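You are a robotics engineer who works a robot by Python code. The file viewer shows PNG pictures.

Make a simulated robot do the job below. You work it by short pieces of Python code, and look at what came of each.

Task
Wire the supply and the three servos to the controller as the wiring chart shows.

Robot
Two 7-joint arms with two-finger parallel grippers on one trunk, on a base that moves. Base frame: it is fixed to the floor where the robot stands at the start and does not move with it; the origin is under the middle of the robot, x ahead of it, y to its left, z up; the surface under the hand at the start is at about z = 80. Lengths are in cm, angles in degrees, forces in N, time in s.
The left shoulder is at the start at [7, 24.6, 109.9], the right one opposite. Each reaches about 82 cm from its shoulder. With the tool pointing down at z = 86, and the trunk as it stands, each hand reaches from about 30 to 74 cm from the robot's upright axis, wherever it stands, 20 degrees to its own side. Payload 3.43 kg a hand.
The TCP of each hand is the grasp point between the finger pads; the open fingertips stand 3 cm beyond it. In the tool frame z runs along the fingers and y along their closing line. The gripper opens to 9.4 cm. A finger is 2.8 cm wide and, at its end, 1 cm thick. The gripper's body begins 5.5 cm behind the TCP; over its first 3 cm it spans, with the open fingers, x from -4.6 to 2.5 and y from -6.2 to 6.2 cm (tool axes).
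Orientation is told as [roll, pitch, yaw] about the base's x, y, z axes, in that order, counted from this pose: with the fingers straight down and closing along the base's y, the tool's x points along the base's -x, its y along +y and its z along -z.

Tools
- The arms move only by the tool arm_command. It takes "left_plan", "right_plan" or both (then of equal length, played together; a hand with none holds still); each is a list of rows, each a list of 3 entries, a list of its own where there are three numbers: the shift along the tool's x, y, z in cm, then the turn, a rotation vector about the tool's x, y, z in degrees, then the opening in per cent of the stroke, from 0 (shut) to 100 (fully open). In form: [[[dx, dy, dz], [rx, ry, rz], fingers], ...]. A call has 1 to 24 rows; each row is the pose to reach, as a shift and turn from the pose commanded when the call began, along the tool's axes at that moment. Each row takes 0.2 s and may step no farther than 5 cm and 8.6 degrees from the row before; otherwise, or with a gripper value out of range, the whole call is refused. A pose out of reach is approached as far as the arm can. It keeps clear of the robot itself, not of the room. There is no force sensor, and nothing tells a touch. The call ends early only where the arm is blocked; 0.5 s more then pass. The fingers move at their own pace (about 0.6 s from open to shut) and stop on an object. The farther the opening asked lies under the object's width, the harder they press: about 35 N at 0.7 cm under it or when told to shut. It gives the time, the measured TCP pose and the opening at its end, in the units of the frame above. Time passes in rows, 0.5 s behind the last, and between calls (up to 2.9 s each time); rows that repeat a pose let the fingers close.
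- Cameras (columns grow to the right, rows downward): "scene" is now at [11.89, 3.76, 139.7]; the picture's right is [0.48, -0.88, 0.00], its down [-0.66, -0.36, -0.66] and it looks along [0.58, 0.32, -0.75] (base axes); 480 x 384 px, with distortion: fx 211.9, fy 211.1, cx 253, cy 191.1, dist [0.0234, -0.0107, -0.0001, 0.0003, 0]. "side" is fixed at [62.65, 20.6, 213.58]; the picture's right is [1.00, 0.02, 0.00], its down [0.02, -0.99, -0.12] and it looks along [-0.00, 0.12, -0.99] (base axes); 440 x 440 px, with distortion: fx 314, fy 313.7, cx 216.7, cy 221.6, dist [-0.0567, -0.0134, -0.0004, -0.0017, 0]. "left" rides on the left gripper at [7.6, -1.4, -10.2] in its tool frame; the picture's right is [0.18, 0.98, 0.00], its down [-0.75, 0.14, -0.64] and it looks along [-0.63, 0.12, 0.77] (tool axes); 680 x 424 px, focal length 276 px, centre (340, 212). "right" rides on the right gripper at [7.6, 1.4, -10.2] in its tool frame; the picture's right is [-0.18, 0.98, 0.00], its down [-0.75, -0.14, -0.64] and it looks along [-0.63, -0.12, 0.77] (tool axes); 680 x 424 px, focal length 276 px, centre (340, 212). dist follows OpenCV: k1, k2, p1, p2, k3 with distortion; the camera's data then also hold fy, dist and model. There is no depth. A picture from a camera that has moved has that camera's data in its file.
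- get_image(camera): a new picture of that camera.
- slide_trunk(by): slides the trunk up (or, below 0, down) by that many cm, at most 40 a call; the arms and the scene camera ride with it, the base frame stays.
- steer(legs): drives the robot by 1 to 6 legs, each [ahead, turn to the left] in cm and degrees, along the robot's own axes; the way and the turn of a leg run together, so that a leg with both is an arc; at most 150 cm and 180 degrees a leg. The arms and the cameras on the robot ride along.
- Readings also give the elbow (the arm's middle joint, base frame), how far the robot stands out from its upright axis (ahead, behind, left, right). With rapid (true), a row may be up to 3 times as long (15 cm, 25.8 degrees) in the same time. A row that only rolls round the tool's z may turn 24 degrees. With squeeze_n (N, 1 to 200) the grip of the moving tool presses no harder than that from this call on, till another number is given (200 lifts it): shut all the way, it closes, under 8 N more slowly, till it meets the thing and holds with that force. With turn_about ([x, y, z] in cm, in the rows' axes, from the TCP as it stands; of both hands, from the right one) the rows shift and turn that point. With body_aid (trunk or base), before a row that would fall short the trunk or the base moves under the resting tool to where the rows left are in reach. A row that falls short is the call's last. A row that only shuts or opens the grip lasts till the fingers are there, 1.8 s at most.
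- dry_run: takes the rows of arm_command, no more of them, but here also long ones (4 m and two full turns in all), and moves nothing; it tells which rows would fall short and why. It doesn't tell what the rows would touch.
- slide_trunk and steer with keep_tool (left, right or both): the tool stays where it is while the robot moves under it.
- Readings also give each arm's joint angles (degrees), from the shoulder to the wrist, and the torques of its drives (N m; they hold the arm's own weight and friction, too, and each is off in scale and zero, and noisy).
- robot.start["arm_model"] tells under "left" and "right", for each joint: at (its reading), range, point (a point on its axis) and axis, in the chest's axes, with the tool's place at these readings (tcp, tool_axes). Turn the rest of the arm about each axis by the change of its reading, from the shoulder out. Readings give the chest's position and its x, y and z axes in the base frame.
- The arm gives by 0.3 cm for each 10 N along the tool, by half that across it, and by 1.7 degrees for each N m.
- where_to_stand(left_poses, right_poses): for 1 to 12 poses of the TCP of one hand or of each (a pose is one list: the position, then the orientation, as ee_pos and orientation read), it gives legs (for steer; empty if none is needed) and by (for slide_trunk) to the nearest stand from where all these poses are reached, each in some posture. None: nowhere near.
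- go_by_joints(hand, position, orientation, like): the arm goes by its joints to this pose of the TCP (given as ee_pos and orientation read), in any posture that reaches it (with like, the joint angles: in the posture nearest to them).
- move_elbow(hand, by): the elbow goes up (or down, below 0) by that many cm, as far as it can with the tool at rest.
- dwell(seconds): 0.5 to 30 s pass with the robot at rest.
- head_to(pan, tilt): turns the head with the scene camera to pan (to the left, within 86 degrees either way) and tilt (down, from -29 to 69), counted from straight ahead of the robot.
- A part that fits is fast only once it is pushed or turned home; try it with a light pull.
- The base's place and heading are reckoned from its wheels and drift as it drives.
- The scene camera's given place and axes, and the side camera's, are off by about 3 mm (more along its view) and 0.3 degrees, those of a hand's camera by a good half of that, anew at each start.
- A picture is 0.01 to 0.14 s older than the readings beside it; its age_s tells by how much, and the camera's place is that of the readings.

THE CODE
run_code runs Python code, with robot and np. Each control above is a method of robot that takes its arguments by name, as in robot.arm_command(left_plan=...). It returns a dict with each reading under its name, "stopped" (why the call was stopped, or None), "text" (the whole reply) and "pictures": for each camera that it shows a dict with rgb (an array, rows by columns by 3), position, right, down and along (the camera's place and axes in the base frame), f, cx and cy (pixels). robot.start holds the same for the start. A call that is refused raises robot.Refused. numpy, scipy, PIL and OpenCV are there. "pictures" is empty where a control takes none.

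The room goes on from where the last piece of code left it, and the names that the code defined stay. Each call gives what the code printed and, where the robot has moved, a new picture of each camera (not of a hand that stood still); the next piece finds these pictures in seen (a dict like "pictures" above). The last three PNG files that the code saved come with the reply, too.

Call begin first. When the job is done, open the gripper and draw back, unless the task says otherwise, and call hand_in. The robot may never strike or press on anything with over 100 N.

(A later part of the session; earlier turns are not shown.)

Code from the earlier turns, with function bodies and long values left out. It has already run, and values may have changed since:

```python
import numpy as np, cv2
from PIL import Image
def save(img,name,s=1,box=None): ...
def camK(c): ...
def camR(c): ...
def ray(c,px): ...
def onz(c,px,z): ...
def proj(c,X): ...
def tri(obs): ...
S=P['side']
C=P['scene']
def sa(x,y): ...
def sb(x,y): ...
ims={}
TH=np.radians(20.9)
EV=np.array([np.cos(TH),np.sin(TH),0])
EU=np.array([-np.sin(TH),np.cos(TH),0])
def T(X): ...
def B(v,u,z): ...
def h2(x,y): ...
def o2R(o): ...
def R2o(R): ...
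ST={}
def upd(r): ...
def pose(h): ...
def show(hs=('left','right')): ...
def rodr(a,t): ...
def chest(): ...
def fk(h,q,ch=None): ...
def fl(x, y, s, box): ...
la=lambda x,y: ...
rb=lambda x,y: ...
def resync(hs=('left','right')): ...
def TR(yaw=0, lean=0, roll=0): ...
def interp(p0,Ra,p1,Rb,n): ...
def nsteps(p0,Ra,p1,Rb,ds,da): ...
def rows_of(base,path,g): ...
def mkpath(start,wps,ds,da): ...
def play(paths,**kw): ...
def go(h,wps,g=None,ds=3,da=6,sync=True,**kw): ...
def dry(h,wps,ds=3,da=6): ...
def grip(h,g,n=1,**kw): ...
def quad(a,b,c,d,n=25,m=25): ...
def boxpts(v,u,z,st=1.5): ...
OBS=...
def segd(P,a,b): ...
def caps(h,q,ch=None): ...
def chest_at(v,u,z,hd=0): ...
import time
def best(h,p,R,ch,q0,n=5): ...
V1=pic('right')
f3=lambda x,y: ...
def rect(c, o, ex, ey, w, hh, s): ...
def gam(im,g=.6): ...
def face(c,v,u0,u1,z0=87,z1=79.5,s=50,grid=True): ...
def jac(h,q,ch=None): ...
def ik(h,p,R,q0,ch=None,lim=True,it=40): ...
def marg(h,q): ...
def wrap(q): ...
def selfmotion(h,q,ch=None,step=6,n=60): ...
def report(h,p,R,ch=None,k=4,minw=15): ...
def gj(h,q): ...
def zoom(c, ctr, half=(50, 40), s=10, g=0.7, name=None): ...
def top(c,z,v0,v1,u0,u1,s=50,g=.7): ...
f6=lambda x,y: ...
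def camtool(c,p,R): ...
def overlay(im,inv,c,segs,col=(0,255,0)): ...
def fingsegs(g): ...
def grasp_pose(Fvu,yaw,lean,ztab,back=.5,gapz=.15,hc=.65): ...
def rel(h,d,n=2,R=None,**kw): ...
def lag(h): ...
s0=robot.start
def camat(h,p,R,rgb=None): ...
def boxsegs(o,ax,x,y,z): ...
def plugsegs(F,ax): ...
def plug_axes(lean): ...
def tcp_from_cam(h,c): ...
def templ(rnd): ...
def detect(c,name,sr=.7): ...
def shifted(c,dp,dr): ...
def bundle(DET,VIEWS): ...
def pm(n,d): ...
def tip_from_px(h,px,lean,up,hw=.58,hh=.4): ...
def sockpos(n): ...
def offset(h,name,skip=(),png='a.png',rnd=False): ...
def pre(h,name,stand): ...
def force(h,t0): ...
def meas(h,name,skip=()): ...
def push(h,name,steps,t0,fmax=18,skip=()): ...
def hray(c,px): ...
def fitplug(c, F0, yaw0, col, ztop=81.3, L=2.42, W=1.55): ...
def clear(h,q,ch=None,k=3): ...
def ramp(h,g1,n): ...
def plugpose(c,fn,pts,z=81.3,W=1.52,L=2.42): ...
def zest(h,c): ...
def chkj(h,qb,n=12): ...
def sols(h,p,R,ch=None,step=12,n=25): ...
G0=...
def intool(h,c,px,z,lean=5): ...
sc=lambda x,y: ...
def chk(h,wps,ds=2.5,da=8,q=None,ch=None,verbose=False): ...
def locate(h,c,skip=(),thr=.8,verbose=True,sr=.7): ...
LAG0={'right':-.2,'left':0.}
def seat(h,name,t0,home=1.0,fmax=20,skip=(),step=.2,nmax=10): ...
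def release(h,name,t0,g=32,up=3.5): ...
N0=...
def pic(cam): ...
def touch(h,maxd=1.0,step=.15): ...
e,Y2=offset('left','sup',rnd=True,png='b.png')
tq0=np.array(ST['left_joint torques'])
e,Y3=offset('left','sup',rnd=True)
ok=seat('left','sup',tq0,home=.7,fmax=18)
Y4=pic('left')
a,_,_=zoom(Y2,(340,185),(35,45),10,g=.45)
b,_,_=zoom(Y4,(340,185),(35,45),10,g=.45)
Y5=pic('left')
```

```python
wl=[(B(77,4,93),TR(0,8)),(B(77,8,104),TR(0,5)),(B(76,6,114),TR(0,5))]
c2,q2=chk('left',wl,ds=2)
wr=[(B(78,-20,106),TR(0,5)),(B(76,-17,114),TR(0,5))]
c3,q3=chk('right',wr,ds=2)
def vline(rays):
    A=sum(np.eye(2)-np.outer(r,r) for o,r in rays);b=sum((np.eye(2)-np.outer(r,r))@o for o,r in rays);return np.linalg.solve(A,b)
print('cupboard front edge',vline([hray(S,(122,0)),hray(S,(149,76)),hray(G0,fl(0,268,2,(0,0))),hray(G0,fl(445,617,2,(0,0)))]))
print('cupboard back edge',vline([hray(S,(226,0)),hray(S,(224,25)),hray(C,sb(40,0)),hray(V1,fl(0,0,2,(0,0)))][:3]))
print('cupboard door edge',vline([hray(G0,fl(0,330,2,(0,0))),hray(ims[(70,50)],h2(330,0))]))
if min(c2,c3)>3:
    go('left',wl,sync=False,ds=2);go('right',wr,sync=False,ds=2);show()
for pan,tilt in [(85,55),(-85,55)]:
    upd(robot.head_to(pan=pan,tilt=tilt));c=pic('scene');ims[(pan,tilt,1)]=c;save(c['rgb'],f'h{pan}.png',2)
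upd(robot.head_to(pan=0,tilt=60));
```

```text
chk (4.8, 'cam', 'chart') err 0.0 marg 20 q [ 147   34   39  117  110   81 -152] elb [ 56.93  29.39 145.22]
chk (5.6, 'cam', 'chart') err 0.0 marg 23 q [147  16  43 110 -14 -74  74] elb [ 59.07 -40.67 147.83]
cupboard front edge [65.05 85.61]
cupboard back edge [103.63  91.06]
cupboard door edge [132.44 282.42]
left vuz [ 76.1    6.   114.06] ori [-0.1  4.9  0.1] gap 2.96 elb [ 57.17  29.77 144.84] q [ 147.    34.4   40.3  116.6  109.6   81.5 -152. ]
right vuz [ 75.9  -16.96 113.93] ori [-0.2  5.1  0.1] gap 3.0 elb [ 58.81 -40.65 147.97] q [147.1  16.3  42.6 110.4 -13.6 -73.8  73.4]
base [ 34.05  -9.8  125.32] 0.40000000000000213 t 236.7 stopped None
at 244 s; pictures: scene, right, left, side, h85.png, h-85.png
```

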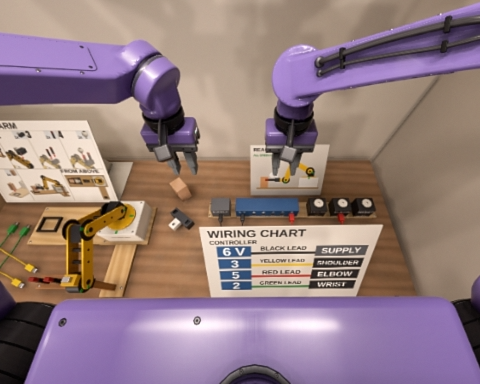

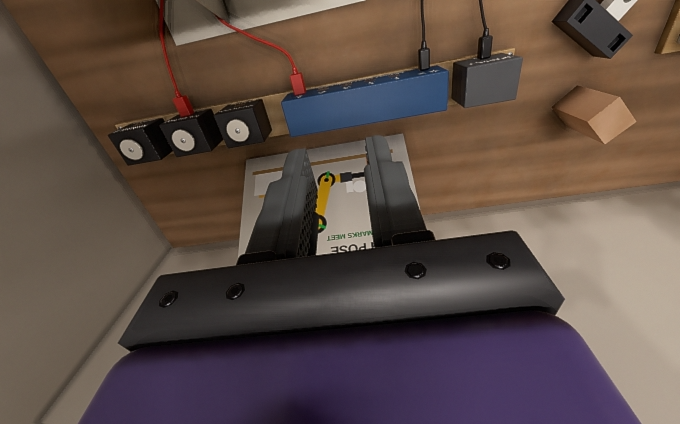

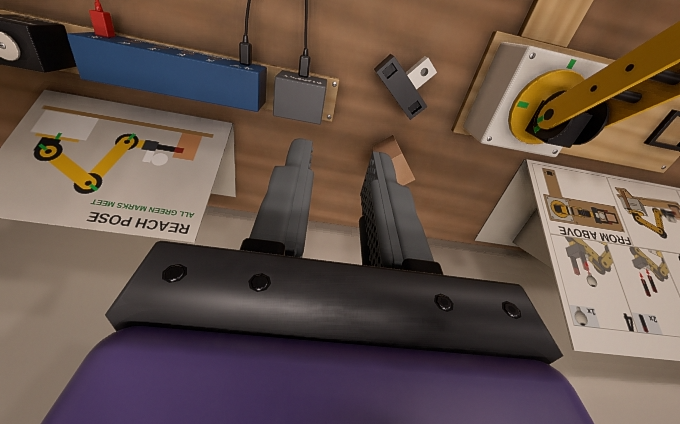

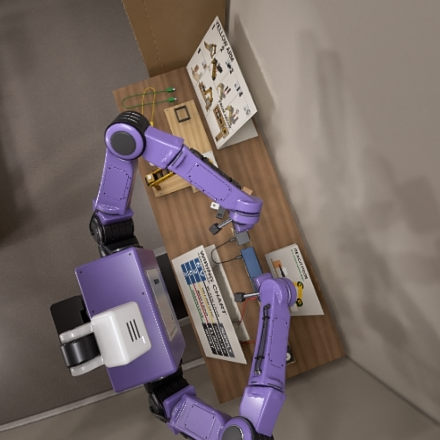

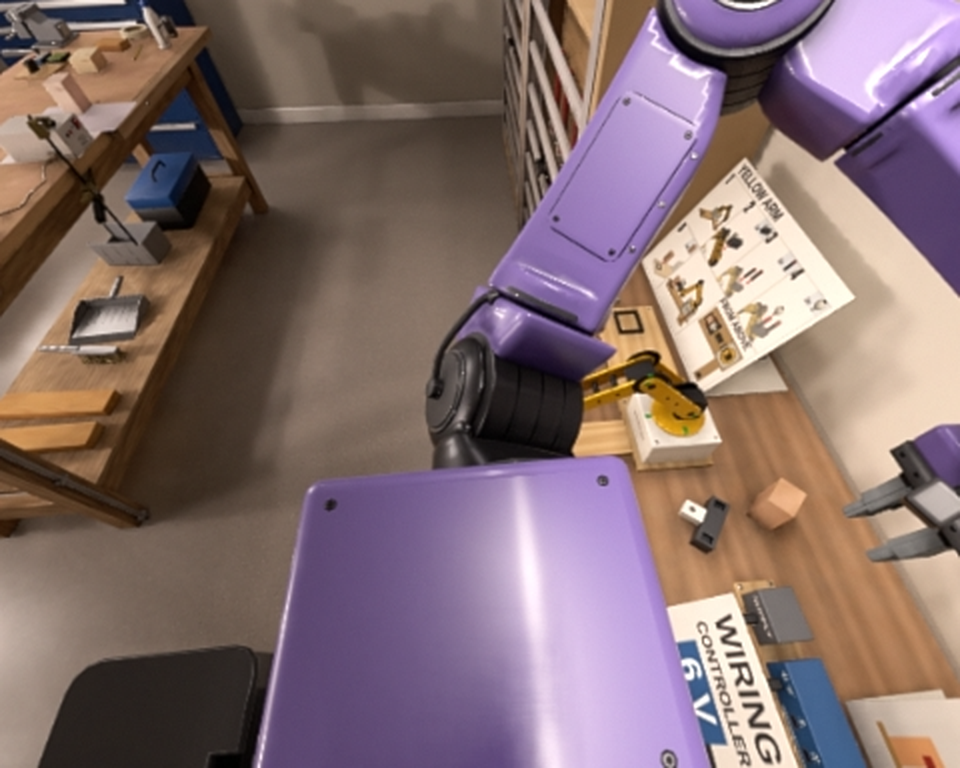

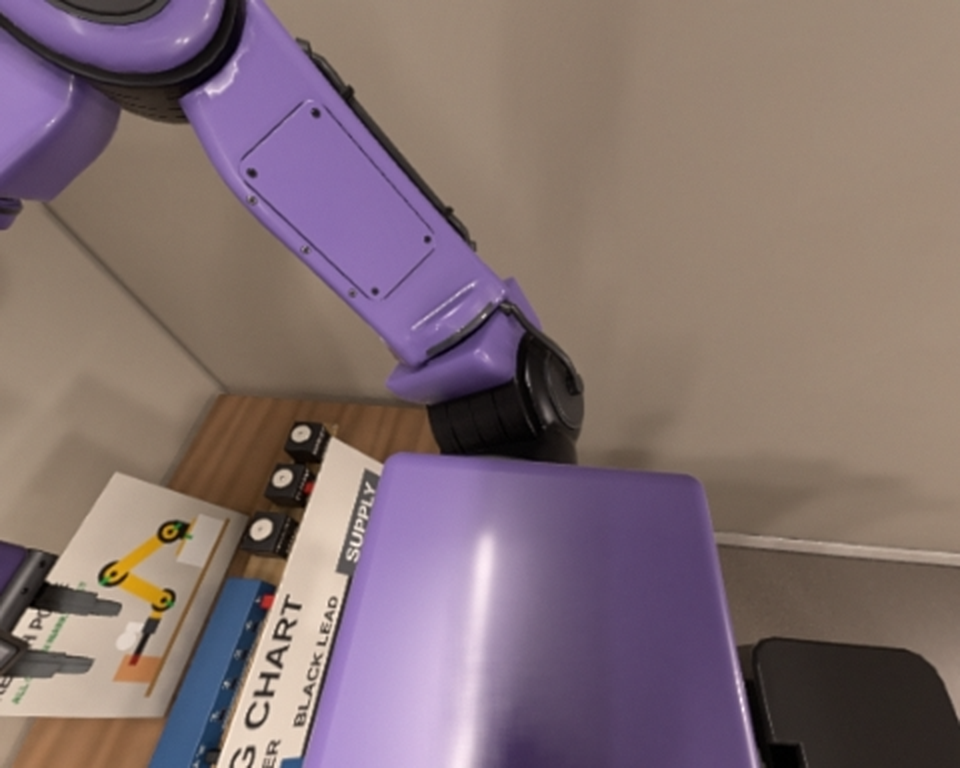

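```python
c=ims[(85,55,1)]
print('bench legs',T(onz(c,h2(142,522),0)),T(onz(c,h2(264,212),0)),'top corner',T(onz(c,h2(208,30),85)),T(onz(c,h2(0,300),85)),'cupb foot',T(onz(c,h2(503,120),0)),T(onz(c,h2(520,215),0)))
OBS['cupb']=np.vstack([quad((61,85,80),(103,85,80),(103,85,180),(61,85,180),22,40),quad((61,85,80),(61,125,80),(61,125,180),(61,85,180),16,40)])
OBS['ycard']=quad((80.5,39,80),(80.5,83,80),(96.5,83,108),(96.5,39,108),30,20)
OBS['tray']=boxpts((51,57.5),(37,56),(80,88),1.5)
from scipy.spatial import cKDTree
def rebuild():
    global TREES
    TREES={k:cKDTree(v) for k,v in OBS.items()}
rebuild()
def clear(h,q,ch=None,k=3):
    out=[];cs=caps(h,q,ch);names=[];pts=[];rad=[]
    for n,(a,b,r) in cs.items():
        m=max(2,int(np.linalg.norm(b-a)/1.5)+1);pts.append(np.linspace(a,b,m));names+=[n]*m;rad+=[r]*m
    pts=np.vstack(pts);rad=np.array(rad)
    for on,t in TREES.items():
        d=t.query(pts,distance_upper_bound=30)[0]-rad;i=d.argmin();out.append((round(float(min(d[i],25)),1),names[i],on))
    d=pts@EU+60.4-rad;i=d.argmin();out.append((round(float(d[i]),1),names[i],'rwall'))
    d=102.7-pts@EV-rad;i=d.argmin();out.append((round(float(d[i]),1),names[i],'bwall'))
    return sorted(out)[:k]
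t0=time.time()
PL={'gL':('left',B(72.5,74.7,83.2),TR(-8,5)),'gR':('right',B(71.5,70,83.2),TR(-8,5)),'F':('right',B(59.5,61.5,83.2),TR(-111,5)),'Flay':('right',B(73,76,83.2),TR(-20,5)),'Fl':('left',B(59.5,61.5,83.2),TR(-111,5))}
for st in [(32,52,124.7,0),(32,52,124.7,15),(28,58,124.7,10)]:
    print(st)
    for n,(h,p,R) in PL.items():
        print(' ',n);_=report(h,p,R,chest_at(*st),k=3)
print(time.time()-t0)
```

```text
bench legs [-85.86  55.3    0.  ] [-88.23 245.66   0.  ] top corner [-78.06 259.29  85.  ] [-69.22  78.67  85.  ] cupb foot [ 67.54 355.37   0.  ] [ 68.08 230.23   0.  ]
(32, 52, 124.7, 0)
  gL
    [(3.3, 'body1', 'cupb'), (6.2, 'body2', 'ycard')] [116  -7  -1 107  18 -16 -12] [ 66.1   73.26 134.71] m 16
    [(3.3, 'body1', 'cupb'), (6.2, 'body2', 'ycard')] [ 116  -12   -4  108 -149   19  141] [ 65.75  70.59 134.41] m 11
    [(3.3, 'body1', 'cupb'), (6.2, 'body2', 'ycard')] [115 -17  -7 107  55 -22 -39] [ 65.31  68.37 133.95] m 6
  gR
    [(-1.5, 'elbow', 'toy'), (7.1, 'body2', 'ycard')] [  64  -19   79   51   50   88 -124] [ 62.33  39.72 112.49] m 4
    [(-1.8, 'elbow', 'toy'), (7.1, 'body2', 'ycard')] [ 63 -19  81  51 -79 -89 108] [ 62.18  39.65 112.14] m 4
  F
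    [(1.0, 'body2', 'tray'), (1.5, 'fore1', 'toy')] [ 82  -4  58 101  51  68  27] [ 67.12  32.07 118.92] m 19
    [(1.0, 'body2', 'tray'), (2.8, 'fore1', 'toy')] [  85   -6   55  101  -90  -64 -116] [ 67.2   33.04 120.4 ] m 17
    [(-6.0, 'elbow', 'toy'), (1.0, 'body2', 'tray')] [ 38   8  93 101   2 109 -14] [ 57.04  26.44 101.9 ] m 31
  Flay
  Fl
    [(1.0, 'body2', 'tray'), (1.2, 'fore1', 'cupb')] [ 27  39 104 125  -8 119 107] [ 50.61  92.47 103.25] m 19
    [(1.0, 'body2', 'tray'), (1.8, 'elbow', 'cupb')] [ 107    0   31  125 -100  -44   27] [ 67.41  75.26 130.78] m 19
    [(1.0, 'body2', 'tray'), (2.9, 'fore1', 'cupb')] [  20   37  110  125 -109 -123    5] [ 48.25  91.79 101.67] m 19
(32, 52, 124.7, 15)
  gL
    [(1.9, 'elbow', 'cupb'), (6.2, 'body2', 'ycard')] [113 -19   7  92   9 -28   3] [ 60.25  75.17 132.7 ] m 4
    [(0.2, 'fore', 'cupb'), (6.2, 'body2', 'ycard')] [  20   13  144   92 -107 -134   63] [42.62 85.54 98.66] m 3
    [(-0.1, 'fore', 'cupb'), (6.2, 'body2', 'ycard')] [ 21  14 143  92 -24 133 146] [42.76 85.97 98.85] m 4
  gR
    [(6.4, 'elbow', 'toy'), (7.1, 'body2', 'ycard')] [  84   -4   57   73   82   66 -101] [ 71.47  41.51 120.18] m 19
    [(5.9, 'elbow', 'toy'), (7.1, 'body2', 'ycard')] [ 83  -3  58  73 -64 -67 116] [ 71.52  41.19 119.67] m 20
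    [(7.1, 'body2', 'ycard'), (8.0, 'body1', 'cupb')] [ 100  -19   33   73  126   45 -107] [ 68.1   47.73 126.95] m 4
  F
    [(1.0, 'body2', 'tray'), (5.3, 'fore1', 'toy')] [  89    5   51  112  -97  -61 -101] [ 73.22  37.18 122.22] m 28
    [(-3.1, 'fore1', 'toy'), (1.0, 'body2', 'tray')] [ -20  -13  142  112 -160 -121 -164] [35.73 36.05 97.82] m 4
    [(-5.8, 'elbow', 'toy'), (1.0, 'body2', 'tray')] [  24   19  107  112 -114 -116 -118] [58.82 26.51 99.26] m 32
  Flay
    [(2.3, 'body1', 'cupb'), (2.8, 'elbow', 'toy')] [  71  -12   72   52   66   79 -101] [ 68.01  45.09 114.92] m 11
    [(2.3, 'body1', 'cupb'), (3.6, 'elbow', 'toy')] [ 73 -12  69  52 -66 -77 123] [ 68.12  45.39 115.67] m 11
    [(2.3, 'body1', 'cupb'), (5.2, 'body2', 'ycard')] [  84  -19   48   52  101   64 -100] [ 67.58  47.94 120.09] m 4
  Fl
    [(1.0, 'body2', 'tray'), (11.9, 'fore1', 'cupb')] [ 11  17 118 114 -37 135  69] [37.26 85.12 97.03] m 29
    [(1.0, 'body2', 'tray'), (2.8, 'fore1', 'cupb')] [ 43  25  90 114   2 115 105] [ 47.99  91.62 104.56] m 30
    [(1.0, 'body2', 'tray'), (12.4, 'fore1', 'cupb')] [   9   16  120  114 -117 -135  -12] [36.77 84.64 96.82] m 27
(28, 58, 124.7, 10)
  gL
    [(-0.9, 'elbow', 'cupb'), (6.2, 'body2', 'ycard')] [111 -19   9  86   5 -33  14] [ 58.43  78.39 131.55] m 4
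    [(-1.9, 'fore', 'cupb'), (6.2, 'body2', 'ycard')] [ 25  11 140  86 -21 130 154] [44.15 89.37 99.64] m 7
    [(-2.0, 'fore', 'cupb'), (6.2, 'body2', 'ycard')] [  26   11  139   86 -106 -130   68] [44.25 89.6  99.75] m 8
  gR
    [(6.4, 'elbow', 'toy'), (7.1, 'body2', 'ycard')] [  84    1   58   73   81   67 -110] [ 66.99  42.05 120.04] m 24
    [(7.1, 'body2', 'ycard'), (7.8, 'elbow', 'toy')] [ 87  -1  53  73 -58 -64 105] [ 66.94  42.93 121.33] m 22
    [(7.1, 'body2', 'ycard'), (8.0, 'body1', 'cupb')] [ 100  -15   32   73  125   47 -116] [ 64.74  48.67 126.85] m 8
  F
    [(1.0, 'body2', 'tray'), (1.3, 'fore1', 'toy')] [  81   20   57  114 -100  -69 -116] [ 67.55  32.21 118.93] m 30
    [(1.0, 'body2', 'tray'), (2.6, 'fore1', 'toy')] [ 85  18  54 114  46  65  30] [ 67.9   33.31 120.46] m 30
    [(1.0, 'body2', 'tray'), (12.4, 'fore', 'toy')] [ 109   -7   33  114  -97  -31 -108] [ 65.62  45.03 131.44] m 16
  Flay
    [(2.3, 'body1', 'cupb'), (2.5, 'elbow', 'toy')] [ 69  -7  78  54 -73 -83 118] [ 63.9   45.87 113.95] m 16
    [(2.3, 'body1', 'cupb'), (3.5, 'elbow', 'toy')] [  72   -8   73   54   65   80 -109] [ 64.16  46.19 114.94] m 15
    [(2.3, 'body1', 'cupb'), (5.2, 'body2', 'ycard')] [  87  -18   43   54  109   61 -108] [ 63.77  50.11 121.35] m 5
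  Fl
    [(1.0, 'body2', 'tray'), (11.0, 'fore1', 'cupb')] [ 13   7 120 104 -40 136  70] [38.42 86.02 96.79] m 27
    [(1.0, 'body2', 'tray'), (3.2, 'fore1', 'cupb')] [ 38  16  98 104  -4 120 101] [ 47.42  91.51 102.37] m 39
    [(1.0, 'body2', 'tray'), (10.0, 'fore1', 'cupb')] [  16    9  117  104 -115 -135   -6] [39.47 86.89 97.2 ] m 29
3.7978527545928955
at 244 s; pictures: none, as the robot has not moved
```

```python
Sn=pic('side')
save(np.hstack([np.array(Image.fromarray(x['rgb'][215:400,0:200]).resize((800,740),Image.BICUBIC)) for x in (S,Sn)]),'a.png')
cs=pic('scene')
a,fa,_=zoom(N0,(560,230),(110,90),4);print(T(N0['position']))
save(np.hstack([np.array(Image.fromarray(S['rgb'][130:200,130:230]).resize((800,560),Image.BICUBIC)),np.array(Image.fromarray(cs['rgb'][190:300,20:160]).resize((713,560),Image.BICUBIC))]),'b.png')
save(np.array(Image.fromarray(Sn['rgb'][80:220,100:240]).resize((980,980),Image.BICUBIC)),'c.png')
```

```text
[ 75.49   8.71 102.97]
at 244 s; pictures: a.png, b.png, c.png
```

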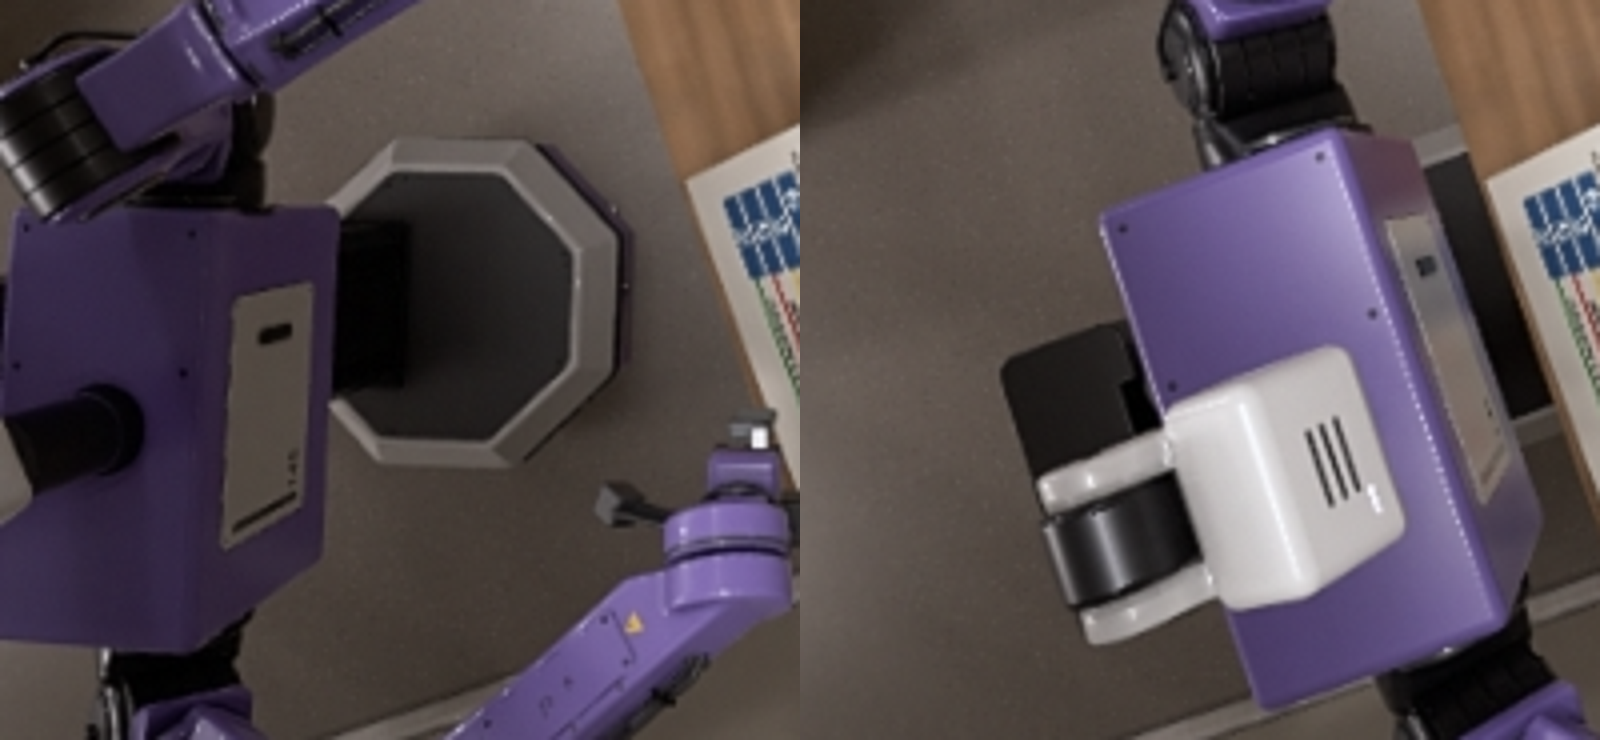

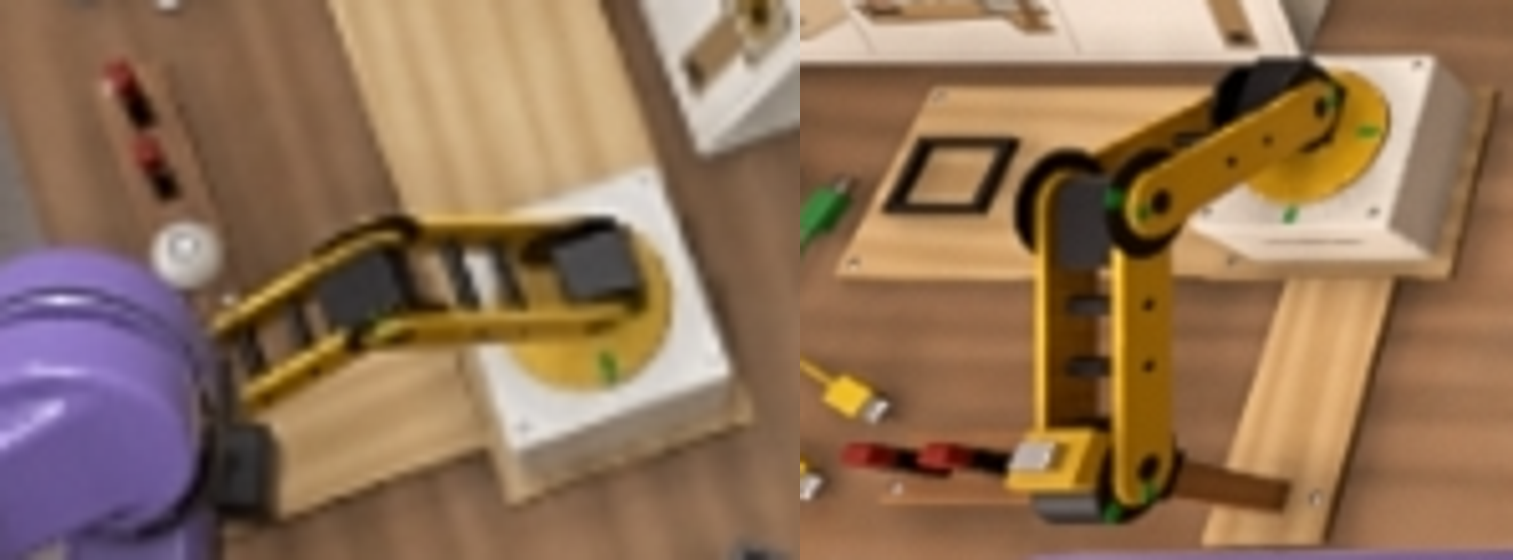

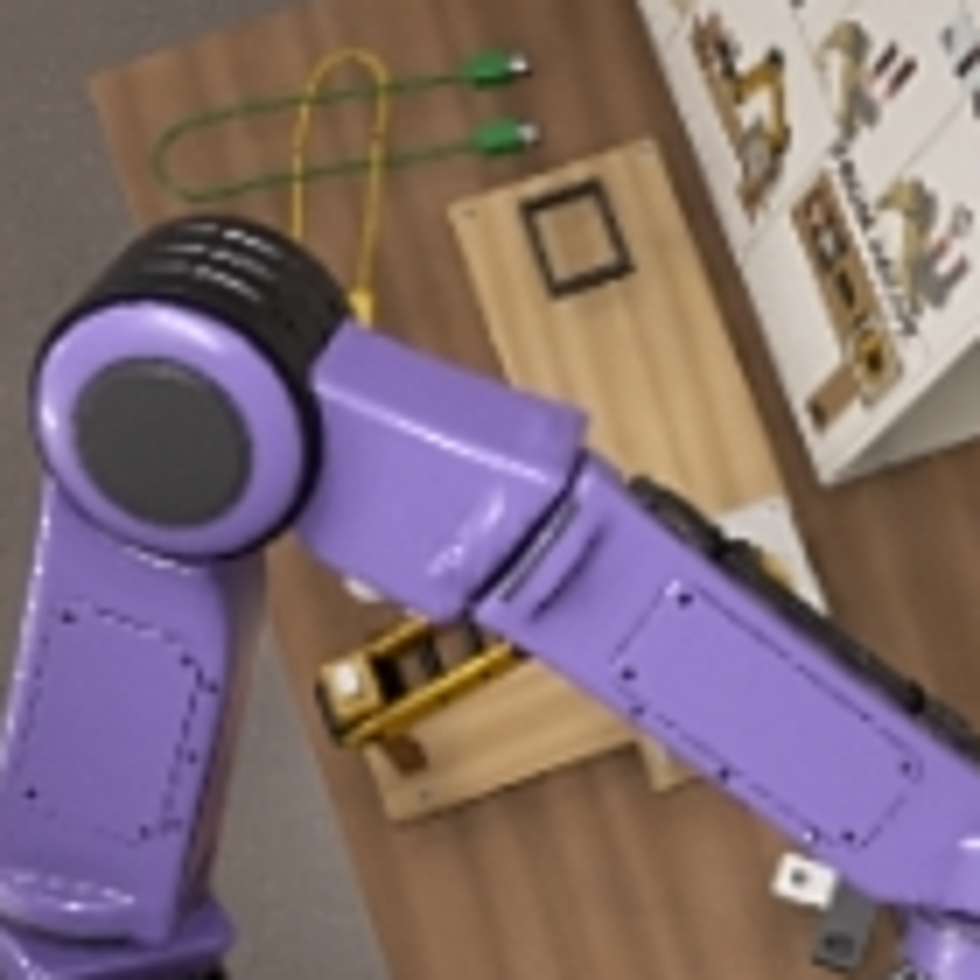

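```python
def inchest(c,cp,cR):
    d=dict(c);d['position']=cR.T@(c['position']-cp)
    for k in('right','down','along'):d[k]=cR.T@c[k]
    return d
S0c=inchest(S,np.array(s0['chest position']),np.array(s0['chest axes']).T);Snc=inchest(Sn,*chest())
g=lambda x,y:((x+.5)/4-.5,215+(y+.5)/4-.5)
for n,a,b in [('bottom front L',(338,208),(612,142)),('bottom front R',(324,560),(742,525)),('top front L',(215,210),(545,130)),('top front R',(190,650),(708,620))]:
    print(n,tri([(S0c,g(*a)),(Snc,g(*b))]))
sn=lambda x,y:(100+(x+.5)/7-.5,80+(y+.5)/7-.5)
ch_=lambda x,y:(20+(x-800+.5)/5.093-.5,190+(y+.5)/5.093-.5)
s8=lambda x,y:(130+(x+.5)/8-.5,130+(y+.5)/8-.5)
print('toy peg top',T(tri([(Sn,sn(348,682)),(cs,ch_(1036,455))])[0]),'toy wrist front',T(tri([(Sn,sn(325,700)),(cs,ch_(1070,515))])[0]))
print('toy elbow top',T(tri([(S,s8(365,295)),(cs,ch_(1085,205))])[0]),'toy shoulder',T(tri([(S,s8(595,262)),(cs,ch_(1270,80))])[0]))
print('red pins',T(tri([(S,s8(120,72)),(cs,ch_(868,455))])[0]),T(tri([(S,s8(147,153)),(cs,ch_(943,455))])[0]))
```

```text
bottom front L (array([ 12.4 ,  16.43, -15.18]), [0.07832905845319783, 0.07832905845319242])
bottom front R (array([ 11.96, -16.65, -17.12]), [0.1814952721586733, 0.18149527215865924])
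top front L (array([12.74, 16.62,  8.15]), [0.15923624255535943, 0.15923624255535868])
top front R (array([ 12.89, -15.65,   8.97]), [0.240613577021243, 0.24061357702124161])
toy peg top [ 53.01  33.06 101.41] toy wrist front [50.97 34.04 96.78]
toy elbow top [ 63.3   32.21 105.53] toy shoulder [74.12 32.79 96.41]
red pins [54.78 53.99 87.47] [54.75 48.98 88.25]
at 244 s; pictures: none, as the robot has not moved
```

```python
def tube(a,b,r,hw):
    out=[]
    for s in np.linspace(0,1,10):
        c=np.array(a)*(1-s)+np.array(b)*s
        for an in np.linspace(0,2*np.pi,10,endpoint=False):
            for du in(-hw,0,hw): out.append(B(c[0]+r*np.cos(an),c[1]+du,c[2]+r*np.sin(an)))
    return np.array(out)
OBS['toy']=np.vstack([boxpts((67.5,81),(26.5,39),(80,89),2),tube((74,33,93.5),(63.3,33,102.5),3.8,3.5),tube((63.3,33,102.5),(52.5,33.5,97),3.8,3.5),boxpts((50,56),(30,37),(80,102.5),2)])
OBS['tray']=boxpts((53,56.5),(39,55.5),(80,88.3),1.2)
rebuild()
def rep2(h,p,R,ch,sign,k=2,minw=12):
    res=[(clear(h,q,ch,3),q) for q in sols(h,p,R,ch) if q[5]*sign>minw and q[0]>60]
    def sc(c): return min([x[0] for x in c if x[1] not in('body1','body2','cam')]+[9])
    res.sort(key=lambda x:-min(sc(x[0]),8)-min(marg(h,x[1]),25)*.25)
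    if not res: print('     none');return None
    c,q=res[0];print('    ',c[:2],np.round(q).astype(int),T(fk(h,q,ch)[2][3]),'m',round(marg(h,q)));return q
PL={'RF':('right',B(59.5,61.5,83.2),TR(69,0),-1),'RFup':('right',B(65,62,93),TR(75,0),-1),'pinch':('left',B(54.5,72.6,83.05),TR(-5,0),-1),'pull':('left',B(44.5,73.5,83.3),TR(-5,0),-1),
    'gR':('right',B(62,71,83.2),TR(-5,5),-1),'gL':('left',B(72.5,74.7,83.2),TR(-8,8),-1),'LF':('left',B(64.5,61.5,83.2),TR(-95,8),-1),'RN':('right',B(55,63.3,83.2),TR(-111,5),1)}
for st in [(26,52,124.7,0),(24,54,124.7,8),(28,48,124.7,8)]:
    print(st)
    for n,(h,p,R,sg) in PL.items():
        print(' ',n,end='');rep2(h,p,R,chest_at(*st),sg)
```

```text
(26, 52, 124.7, 0)
  RF     [(3.6, 'cam', 'tray'), (7.0, 'fore1', 'toy')] [ 91 -12  51  89 -72 -59  47] [ 60.92  35.4  123.28] m 11
  RFup     [(7.8, 'fore1', 'toy'), (12.1, 'body1', 'tray')] [ 88   0  71  89 -67 -85  39] [ 61.87  30.37 122.84] m 23
  pinch     [(6.3, 'body2', 'cupb'), (10.0, 'body2', 'tray')] [ 118  -18    2  131  160  -18 -139] [ 58.6   67.37 134.97] m 4
  pull     none
  gR     [(0.5, 'elbow', 'toy'), (7.0, 'body1', 'cupb')] [ 62 -19  79  57 -80 -90 111] [ 56.08  39.66 111.96] m 4
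  gL     [(3.4, 'body1', 'cupb'), (5.8, 'body2', 'ycard')] [111  -6  -2  91  15 -32  -1] [ 60.88  73.59 132.42] m 17
  LF     [(2.1, 'body2', 'tray'), (9.1, 'elbow', 'cupb')] [115 -15  20 106 -54 -26  -7] [ 59.22  68.04 133.93] m 8
  RN     [(1.5, 'body2', 'tray'), (7.2, 'fore1', 'toy')] [ 90 -13  52  96  66  56  29] [ 60.67  36.14 122.9 ] m 10
(24, 54, 124.7, 8)
  RF     [(3.6, 'cam', 'tray'), (7.0, 'fore1', 'toy')] [ 91   2  51  97 -79 -60  51] [ 62.97  35.67 123.37] m 25
  RFup     [(12.1, 'body1', 'tray'), (14.1, 'fore1', 'toy')] [105   6  54  98 -59 -65  34] [ 62.63  34.13 130.59] m 29
  pinch     [(2.4, 'fore1', 'cupb'), (10.0, 'body2', 'tray')] [ 90  38  47 121 -99 -64  96] [ 49.16  98.66 122.56] m 23
  pull     [(12.3, 'body2', 'tray'), (12.5, 'fore', 'cupb')] [  62   57   64  137 -115  -84  104] [ 39.52 104.1  115.22] m 7
  gR     [(7.0, 'body1', 'cupb'), (7.4, 'elbow', 'toy')] [ 84 -12  55  70 -59 -66 109] [ 60.4   42.7  120.13] m 11
  gL     [(3.4, 'body1', 'cupb'), (5.8, 'body2', 'ycard')] [106 -18  -1  76  22 -44   3] [ 55.76  74.32 129.46] m 5
  LF     [(2.1, 'body2', 'tray'), (4.4, 'elbow', 'cupb')] [108 -16  29  92 -51 -41 -11] [ 55.45  73.95 130.7 ] m 7
  RN     [(1.5, 'body2', 'tray'), (7.2, 'fore1', 'toy')] [ 90   0  51 104  59  58  33] [ 62.74  36.67 122.82] m 23
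(28, 48, 124.7, 8)
  RF     [(3.6, 'cam', 'tray'), (8.0, 'fore1', 'toy')] [ 92 -12  50  91 -72 -57  55] [ 64.87  36.52 123.99] m 11
  RFup     [(9.1, 'fore1', 'toy'), (12.1, 'body1', 'tray')] [ 90   1  69  92 -67 -82  47] [ 66.8   30.64 123.87] m 24
  pinch     [(6.3, 'body2', 'cupb'), (10.0, 'body2', 'tray')] [ 118  -17    2  129  156  -16 -145] [ 58.17  68.26 135.15] m 6
  pull     none
  gR     [(1.1, 'elbow', 'toy'), (7.0, 'body1', 'cupb')] [ 70 -19  70  59 -72 -81 117] [ 60.99  39.78 114.55] m 4
  gL     [(3.4, 'body1', 'cupb'), (5.8, 'body2', 'ycard')] [110 -10  -1  88  15 -35  -4] [ 59.7   72.42 131.79] m 13
  LF     [(2.1, 'body2', 'tray'), (7.3, 'elbow', 'cupb')] [113 -12  24 106 -64 -31  -5] [ 59.06  69.83 133.33] m 11
  RN     [(1.5, 'body2', 'tray'), (7.1, 'fore1', 'toy')] [ 88 -12  53  96  63  59  37] [ 64.63  36.8  122.13] m 11
at 244 s; pictures: none, as the robot has not moved
```

```python
r=upd(robot.steer(legs=[[-30,0]]));resync();show()
def rob(x,y,z): cp,cR=chest();p=cp+cR@np.array([x,y,0]);p[2]=z;return p
def RR(yaw=0,lean=0): return TR(ST['robot x, y, heading'][2]-np.degrees(TH)+yaw,lean)
qa=np.array(ST['left_joint angles'])
qb,e=ik('left',rob(44,14,114),RR(0,5),[150,5,22,110,-5,-68,50]);print(qb,e,T(fk('left',qb)[2][3]))
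for s in np.linspace(0,1,9):
    q=qa+(qb-qa)*s;p,R,pts,_=fk('left',q);print(round(s,1),'tcp',T(p),'elb',T(pts[3]),clear('left',q,k=1),'to right W',np.linalg.norm(p-fk('right',ST['right_joint angles'])[2][5]).round(1))
```

```text
left vuz [ 46.14   5.84 114.03] ori [-0.1  4.9 -0.4] gap 2.96 elb [ 27.04  29.73 145.02] q [ 147.    34.4   40.3  116.5  109.6   81.5 -152. ]
right vuz [ 45.86 -17.22 113.95] ori [-0.1  5.3 -0.3] gap 3.0 elb [ 28.32 -40.71 147.88] q [147.   16.3  42.5 110.4 -13.7 -73.8  73.4]
base [  4.27  -9.94 125.36] -0.3999999999999986 t 245.9 stopped None
[156.22  10.46  24.25 110.02  -1.31 -68.11  49.93] 0.0036307354712454146 [ 25.78  18.92 150.49]
0.0 tcp [ 46.2    5.86 114.17] elb [ 27.27  29.63 145.03] [(16.4, 'body2', 'chart')] to right W 29.7
0.1 tcp [ 54.24   5.58 114.9 ] elb [ 27.29  28.38 145.9 ] [(14.3, 'body2', 'chart')] to right W 29.8
0.2 tcp [ 60.09   3.12 117.84] elb [ 27.24  27.09 146.72] [(14.5, 'body1', 'chart')] to right W 28.2
0.4 tcp [ 62.56  -1.05 120.95] elb [ 27.14  25.78 147.49] [(13.8, 'body1', 'chart')] to right W 25.1
0.5 tcp [ 61.6   -5.48 122.41] elb [ 26.97  24.44 148.2 ] [(13.8, 'body1', 'chart')] to right W 21.1
0.6 tcp [ 58.17  -8.26 121.41] elb [ 26.75  23.09 148.87] [(13.8, 'body1', 'chart')] to right W 18.0
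0.8 tcp [ 53.86  -7.75 118.47] elb [ 26.47  21.71 149.47] [(13.2, 'body2', 'chart')] to right W 18.3
0.9 tcp [ 50.3   -3.36 115.28] elb [ 26.15  20.32 150.01] [(13.1, 'body2', 'chart')] to right W 22.6
1.0 tcp [ 48.63   4.15 114.  ] elb [ 25.78  18.92 150.49] [(14.6, 'body2', 'chart')] to right W 28.5
at 246 s; pictures: scene, right, left, side
```

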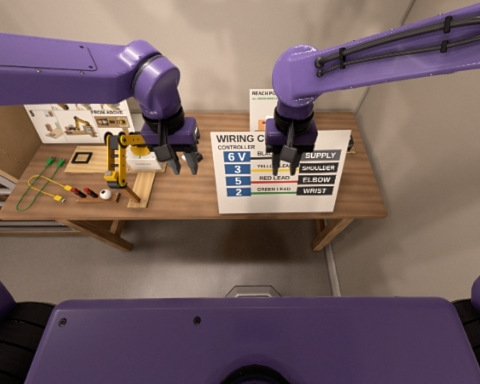

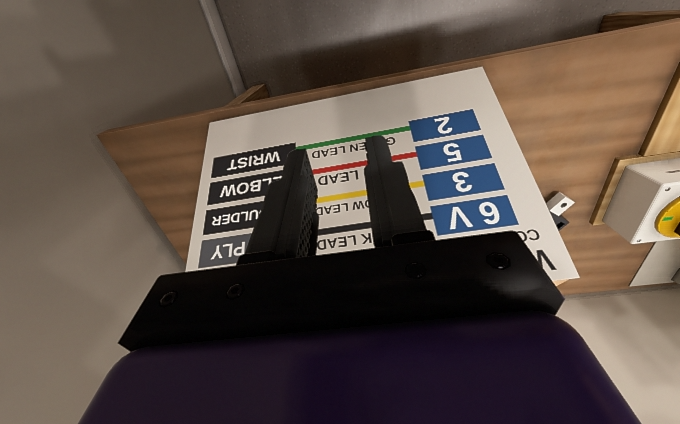

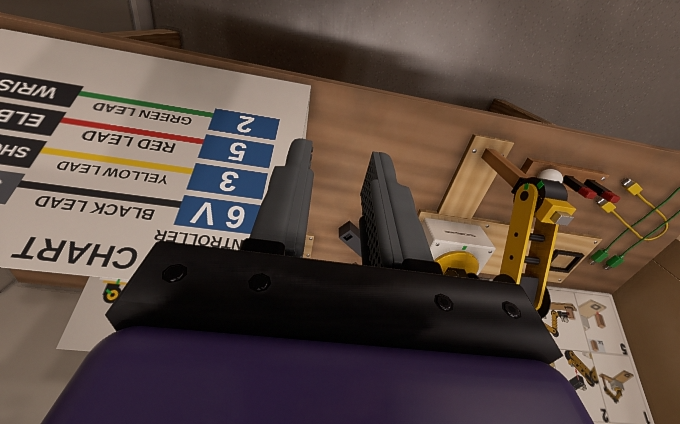

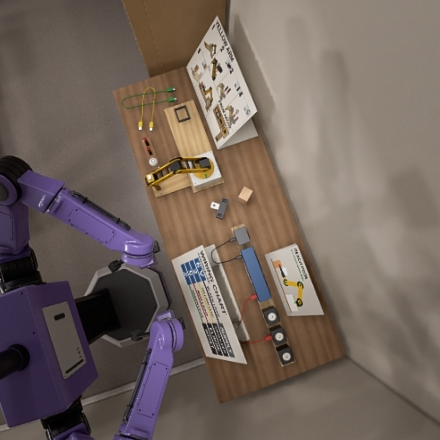

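```python
def sph(h,q,ch=None):
    P_=[];r_=[];n_=[]
    for n,(a,b,r) in caps(h,q,ch).items():
        m=max(2,int(np.linalg.norm(b-a)/2)+1);P_.append(np.linspace(a,b,m));r_+=[r]*m;n_+=[n]*m
    p,R,_,_=fk(h,q,ch);P_.append(np.array([p+R[:,2]*z for z in(-3,0,2)]));r_+=[3]*3;n_+=['fing']*3
    return np.vstack(P_),np.array(r_),n_
def mutual(ql,qr,ch=None):
    a,ra,na=sph('left',ql,ch);b,rb,nb=sph('right',qr,ch)
    D=np.linalg.norm(a[:,None]-b[None],axis=2)-ra[:,None]-rb[None];i,j=np.unravel_index(D.argmin(),D.shape);return round(float(D[i,j]),1),na[i],nb[j]
OTHER={'left':'right','right':'left'}
def mut(h,q,qo=None,ch=None):
    qo=np.array(ST[OTHER[h]+'_joint angles']) if qo is None else qo
    return mutual(q,qo,ch) if h=='left' else mutual(qo,q,ch)
def chk(h,wps,ds=2.5,da=8,q=None,ch=None,verbose=False,qo=None):
    if q is None: q=np.array(ST[h+'_joint angles'],float);st=pose(h)
    else: st=fk(h,q,ch)[:2]
    worst=[];me=0;mm=999;mu=[];w6=999
    for p,R in mkpath(st,wps,ds,da):
        q,e=ik(h,p,R,q,ch);me=max(me,e);worst.append(clear(h,q,ch,k=1)[0]);mm=min(mm,marg(h,q));mu.append(mut(h,q,qo,ch));w6=min(w6,abs(q[5]))
        if verbose:print(T(p),np.round(q).astype(int),T(fk(h,q,ch)[2][3]),worst[-1])
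    print('chk',h,min(worst),'arms',min(mu),'err',round(me,2),'marg',round(mm),'minq6',round(w6),'q',np.round(q).astype(int),'elb',T(fk(h,q,ch)[2][3]))
    return (min(min(worst)[0],min(mu)[0]) if me<.1 and mm>4 else -99),q
def chkj(h,qb,n=16,qa=None):
    qa=np.array(ST[h+'_joint angles']) if qa is None else qa;w=[];zs=[];mu=[]
    for s in np.linspace(0,1,n):
        q=qa+(qb-qa)*s;w.append(clear(h,q,k=1)[0]);zs.append(T(fk(h,q)[0]));mu.append(mut(h,q))
    print('chkj',min(w),'arms',min(mu),'path',np.array(zs)[::3].round(0).tolist());return min(min(w)[0],min(mu)[0])
def gjs(h,qb,n=3):
    qa=np.array(ST[h+'_joint angles'])
    for k in range(1,n+1):
        r=gj(h,qa+(qb-qa)*k/n)
        if r['stopped']:print('STOPPED',r['stopped']);break
    show([h])
qb,e=ik('left',rob(46,24,114),RR(0,5),[153,8,8,108,0,-66,25]);print(qb,e,T(fk('left',qb)[2][3]))
c,qa=chk('left',[(rob(46,23,114),RR(0,5))])
if c>5 and chkj('left',qb,qa=qa)>5:
    go('left',[(rob(46,23,114),RR(0,5))]);
    if chkj('left',qb)>5: gjs('left',qb)
```

```text
[159.37   9.86   6.92 108.64   4.91 -67.28  29.74] 0.001473278267507717 [ 24.56  19.48 151.04]
chk left (14.3, 'body2', 'chart') arms (10.8, 'body2', 'body2') err 0.0 marg 6 minq6 82 q [ 147   39   33  109  106   86 -166] elb [ 26.63  31.88 143.67]
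chkj (13.3, 'body1', 'chart') arms (12.6, 'body1', 'body2') path [[51.0, 13.0, 114.0], [62.0, 15.0, 116.0], [68.0, 10.0, 121.0], [65.0, 4.0, 121.0], [58.0, 4.0, 116.0], [51.0, 14.0, 114.0]]
chkj (13.3, 'body1', 'chart') arms (12.6, 'body1', 'body2') path [[50.0, 13.0, 114.0], [62.0, 15.0, 116.0], [67.0, 10.0, 121.0], [65.0, 4.0, 121.0], [58.0, 4.0, 116.0], [50.0, 14.0, 114.0]]
left vuz [ 50.47  14.03 114.02] ori [-0.1  4.8 -0.4] gap 2.96 elb [ 24.01  19.01 151.19] q [159.5   9.    6.3 108.7   6.  -66.8  28.5]
base [  4.27  -9.94 125.17] -0.3999999999999986 t 252.5 stopped None
at 253 s; pictures: scene, left, side
```

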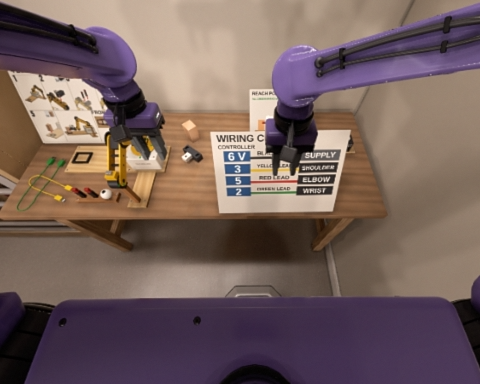

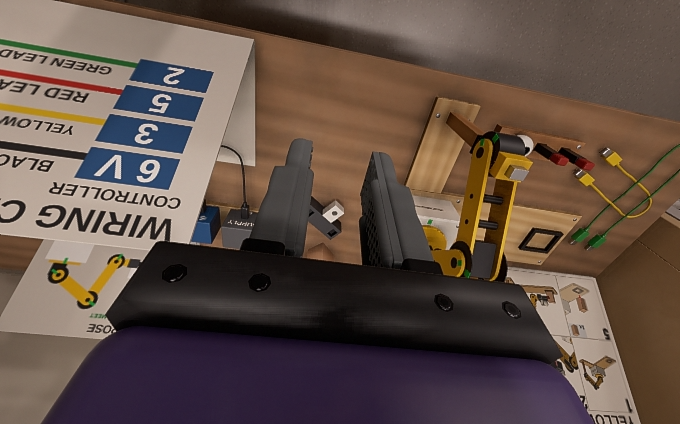

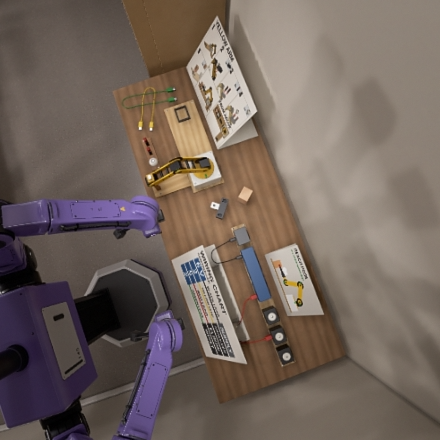

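```python
OBS['bench']=boxpts((-140,-68),(52,260),(70,125),6);rebuild()
def basepose():
    b=ST['robot x, y, heading'];t=T([b[0],b[1],0]);return np.array([t[0],t[1],b[2]-np.degrees(TH)])
def simdrive(legs):
    v,u,hd=basepose();z=ST['chest position'][2];w=[];bw=[]
    for a,t in legs:
        n=int(max(abs(a)/3,abs(t)/4))+1
        for i in range(n):
            hd+=t/n/2;v+=a/n*np.cos(np.radians(hd));u+=a/n*np.sin(np.radians(hd));hd+=t/n/2
            ch=chest_at(v,u,z,hd)
            for h in('left','right'): w.append(clear(h,ST[h+'_joint angles'],ch,1)[0]+(h,))
            bw.append(min(u+60-28,np.hypot(v-55.5,u-78.3)-28,np.hypot(v-55.5,u+54)-28,v+68-28 if u>20 else 99))
    print('drive',min(w),'base',round(min(bw),1),'end',np.round([v,u,hd],1));return min(min(w)[0],min(bw))
def drive(legs):
    if simdrive(legs)>4:
        r=upd(robot.steer(legs=[[float(a),float(t)] for a,t in legs]));resync();print('base',basepose(),r['stopped'])
    else: print('NOT DRIVEN')
wp=[(rob(43,15,114),RR(0,5))]
c,q=chk('left',wp)
if c>4: go('left',wp);show()
drive([[0,90.4],[62,0],[0,-85],[12,0]])
show()
```

```text
chk left (14.5, 'body2', 'chart') arms (8.3, 'body1', 'body2') err 0.0 marg 8 minq6 65 q [162   1  17 113  12 -65  37] elb [ 23.    14.6  151.87]
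left vuz [ 47.34   5.   113.87] ori [ 0.3  5.2 -0.4] gap 2.96 elb [ 23.37  14.49 151.81] q [161.8   0.9  16.6 112.7  11.8 -64.9  36.8]
right vuz [ 45.61 -17.25 113.97] ori [-0.1  5.1 -0.2] gap 3.0 elb [ 28.35 -40.42 147.94] q [147.   16.3  42.5 110.4 -13.7 -73.8  73.4]
base [  4.27  -9.94 125.17] -0.3999999999999986 t 253.9 stopped None
drive (5.9, 'body2', 'cupb', 'left') base 18.7 end [16.2 53.1  5. ]
base [17.59 53.32  3.4 ] None
left vuz [ 59.34  70.61 114.  ] ori [0.1 4.8 3. ] gap 2.96 elb [ 34.94  78.4  151.67] q [161.9   1.   16.6 112.9  11.8 -64.6  36.6]
right vuz [ 58.93  48.23 114.2 ] ori [0.  4.9 3.3] gap 3.0 elb [ 43.38  23.94 147.68] q [147.1  16.1  42.5 110.3 -13.6 -73.7  73.3]
base [ 17.59  53.32 125.28] 3.400000000000002 t 265.7 stopped None
at 266 s; pictures: scene, right, left, side
```

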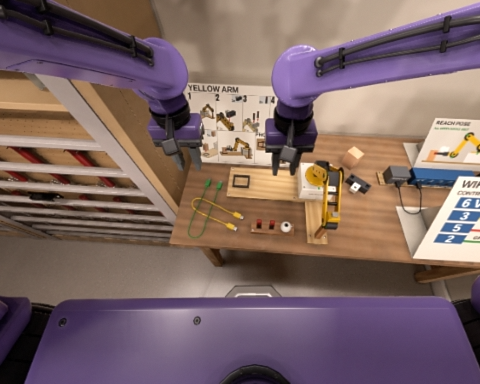

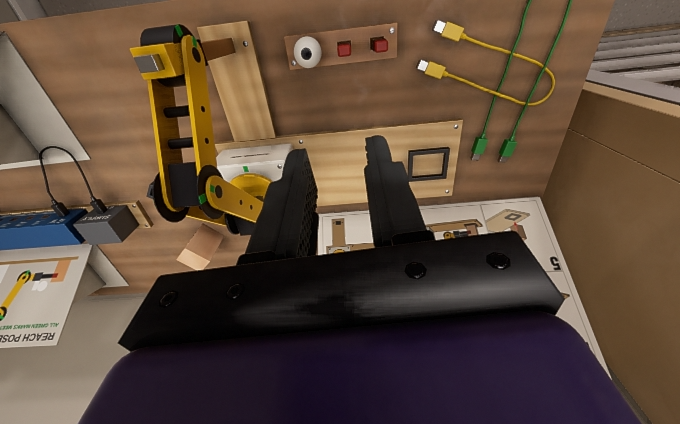

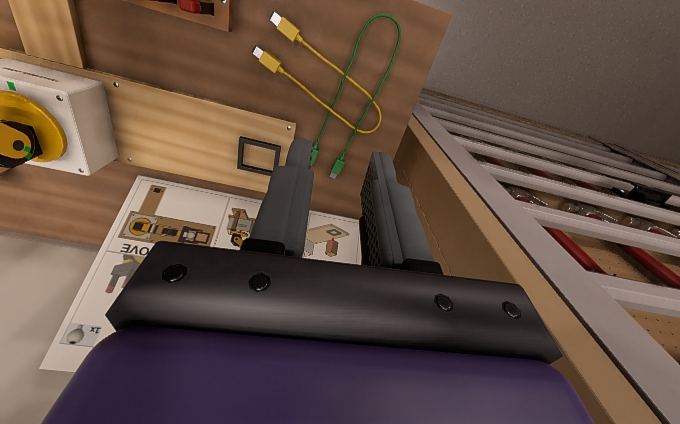

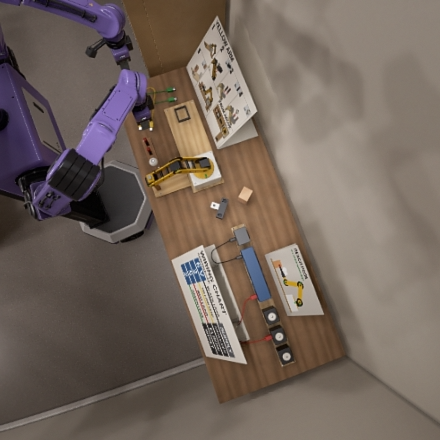

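```python
GL1=pic('left');GR1=pic('right')
save(np.hstack([top(c,80.6,46,82,86,52,21) for c in(G0,GL1)]),'a.png')
save(top(GR1,80.6,46,82,86,22,21),'b.png')
```

```text
at 266 s; pictures: a.png, b.png
```

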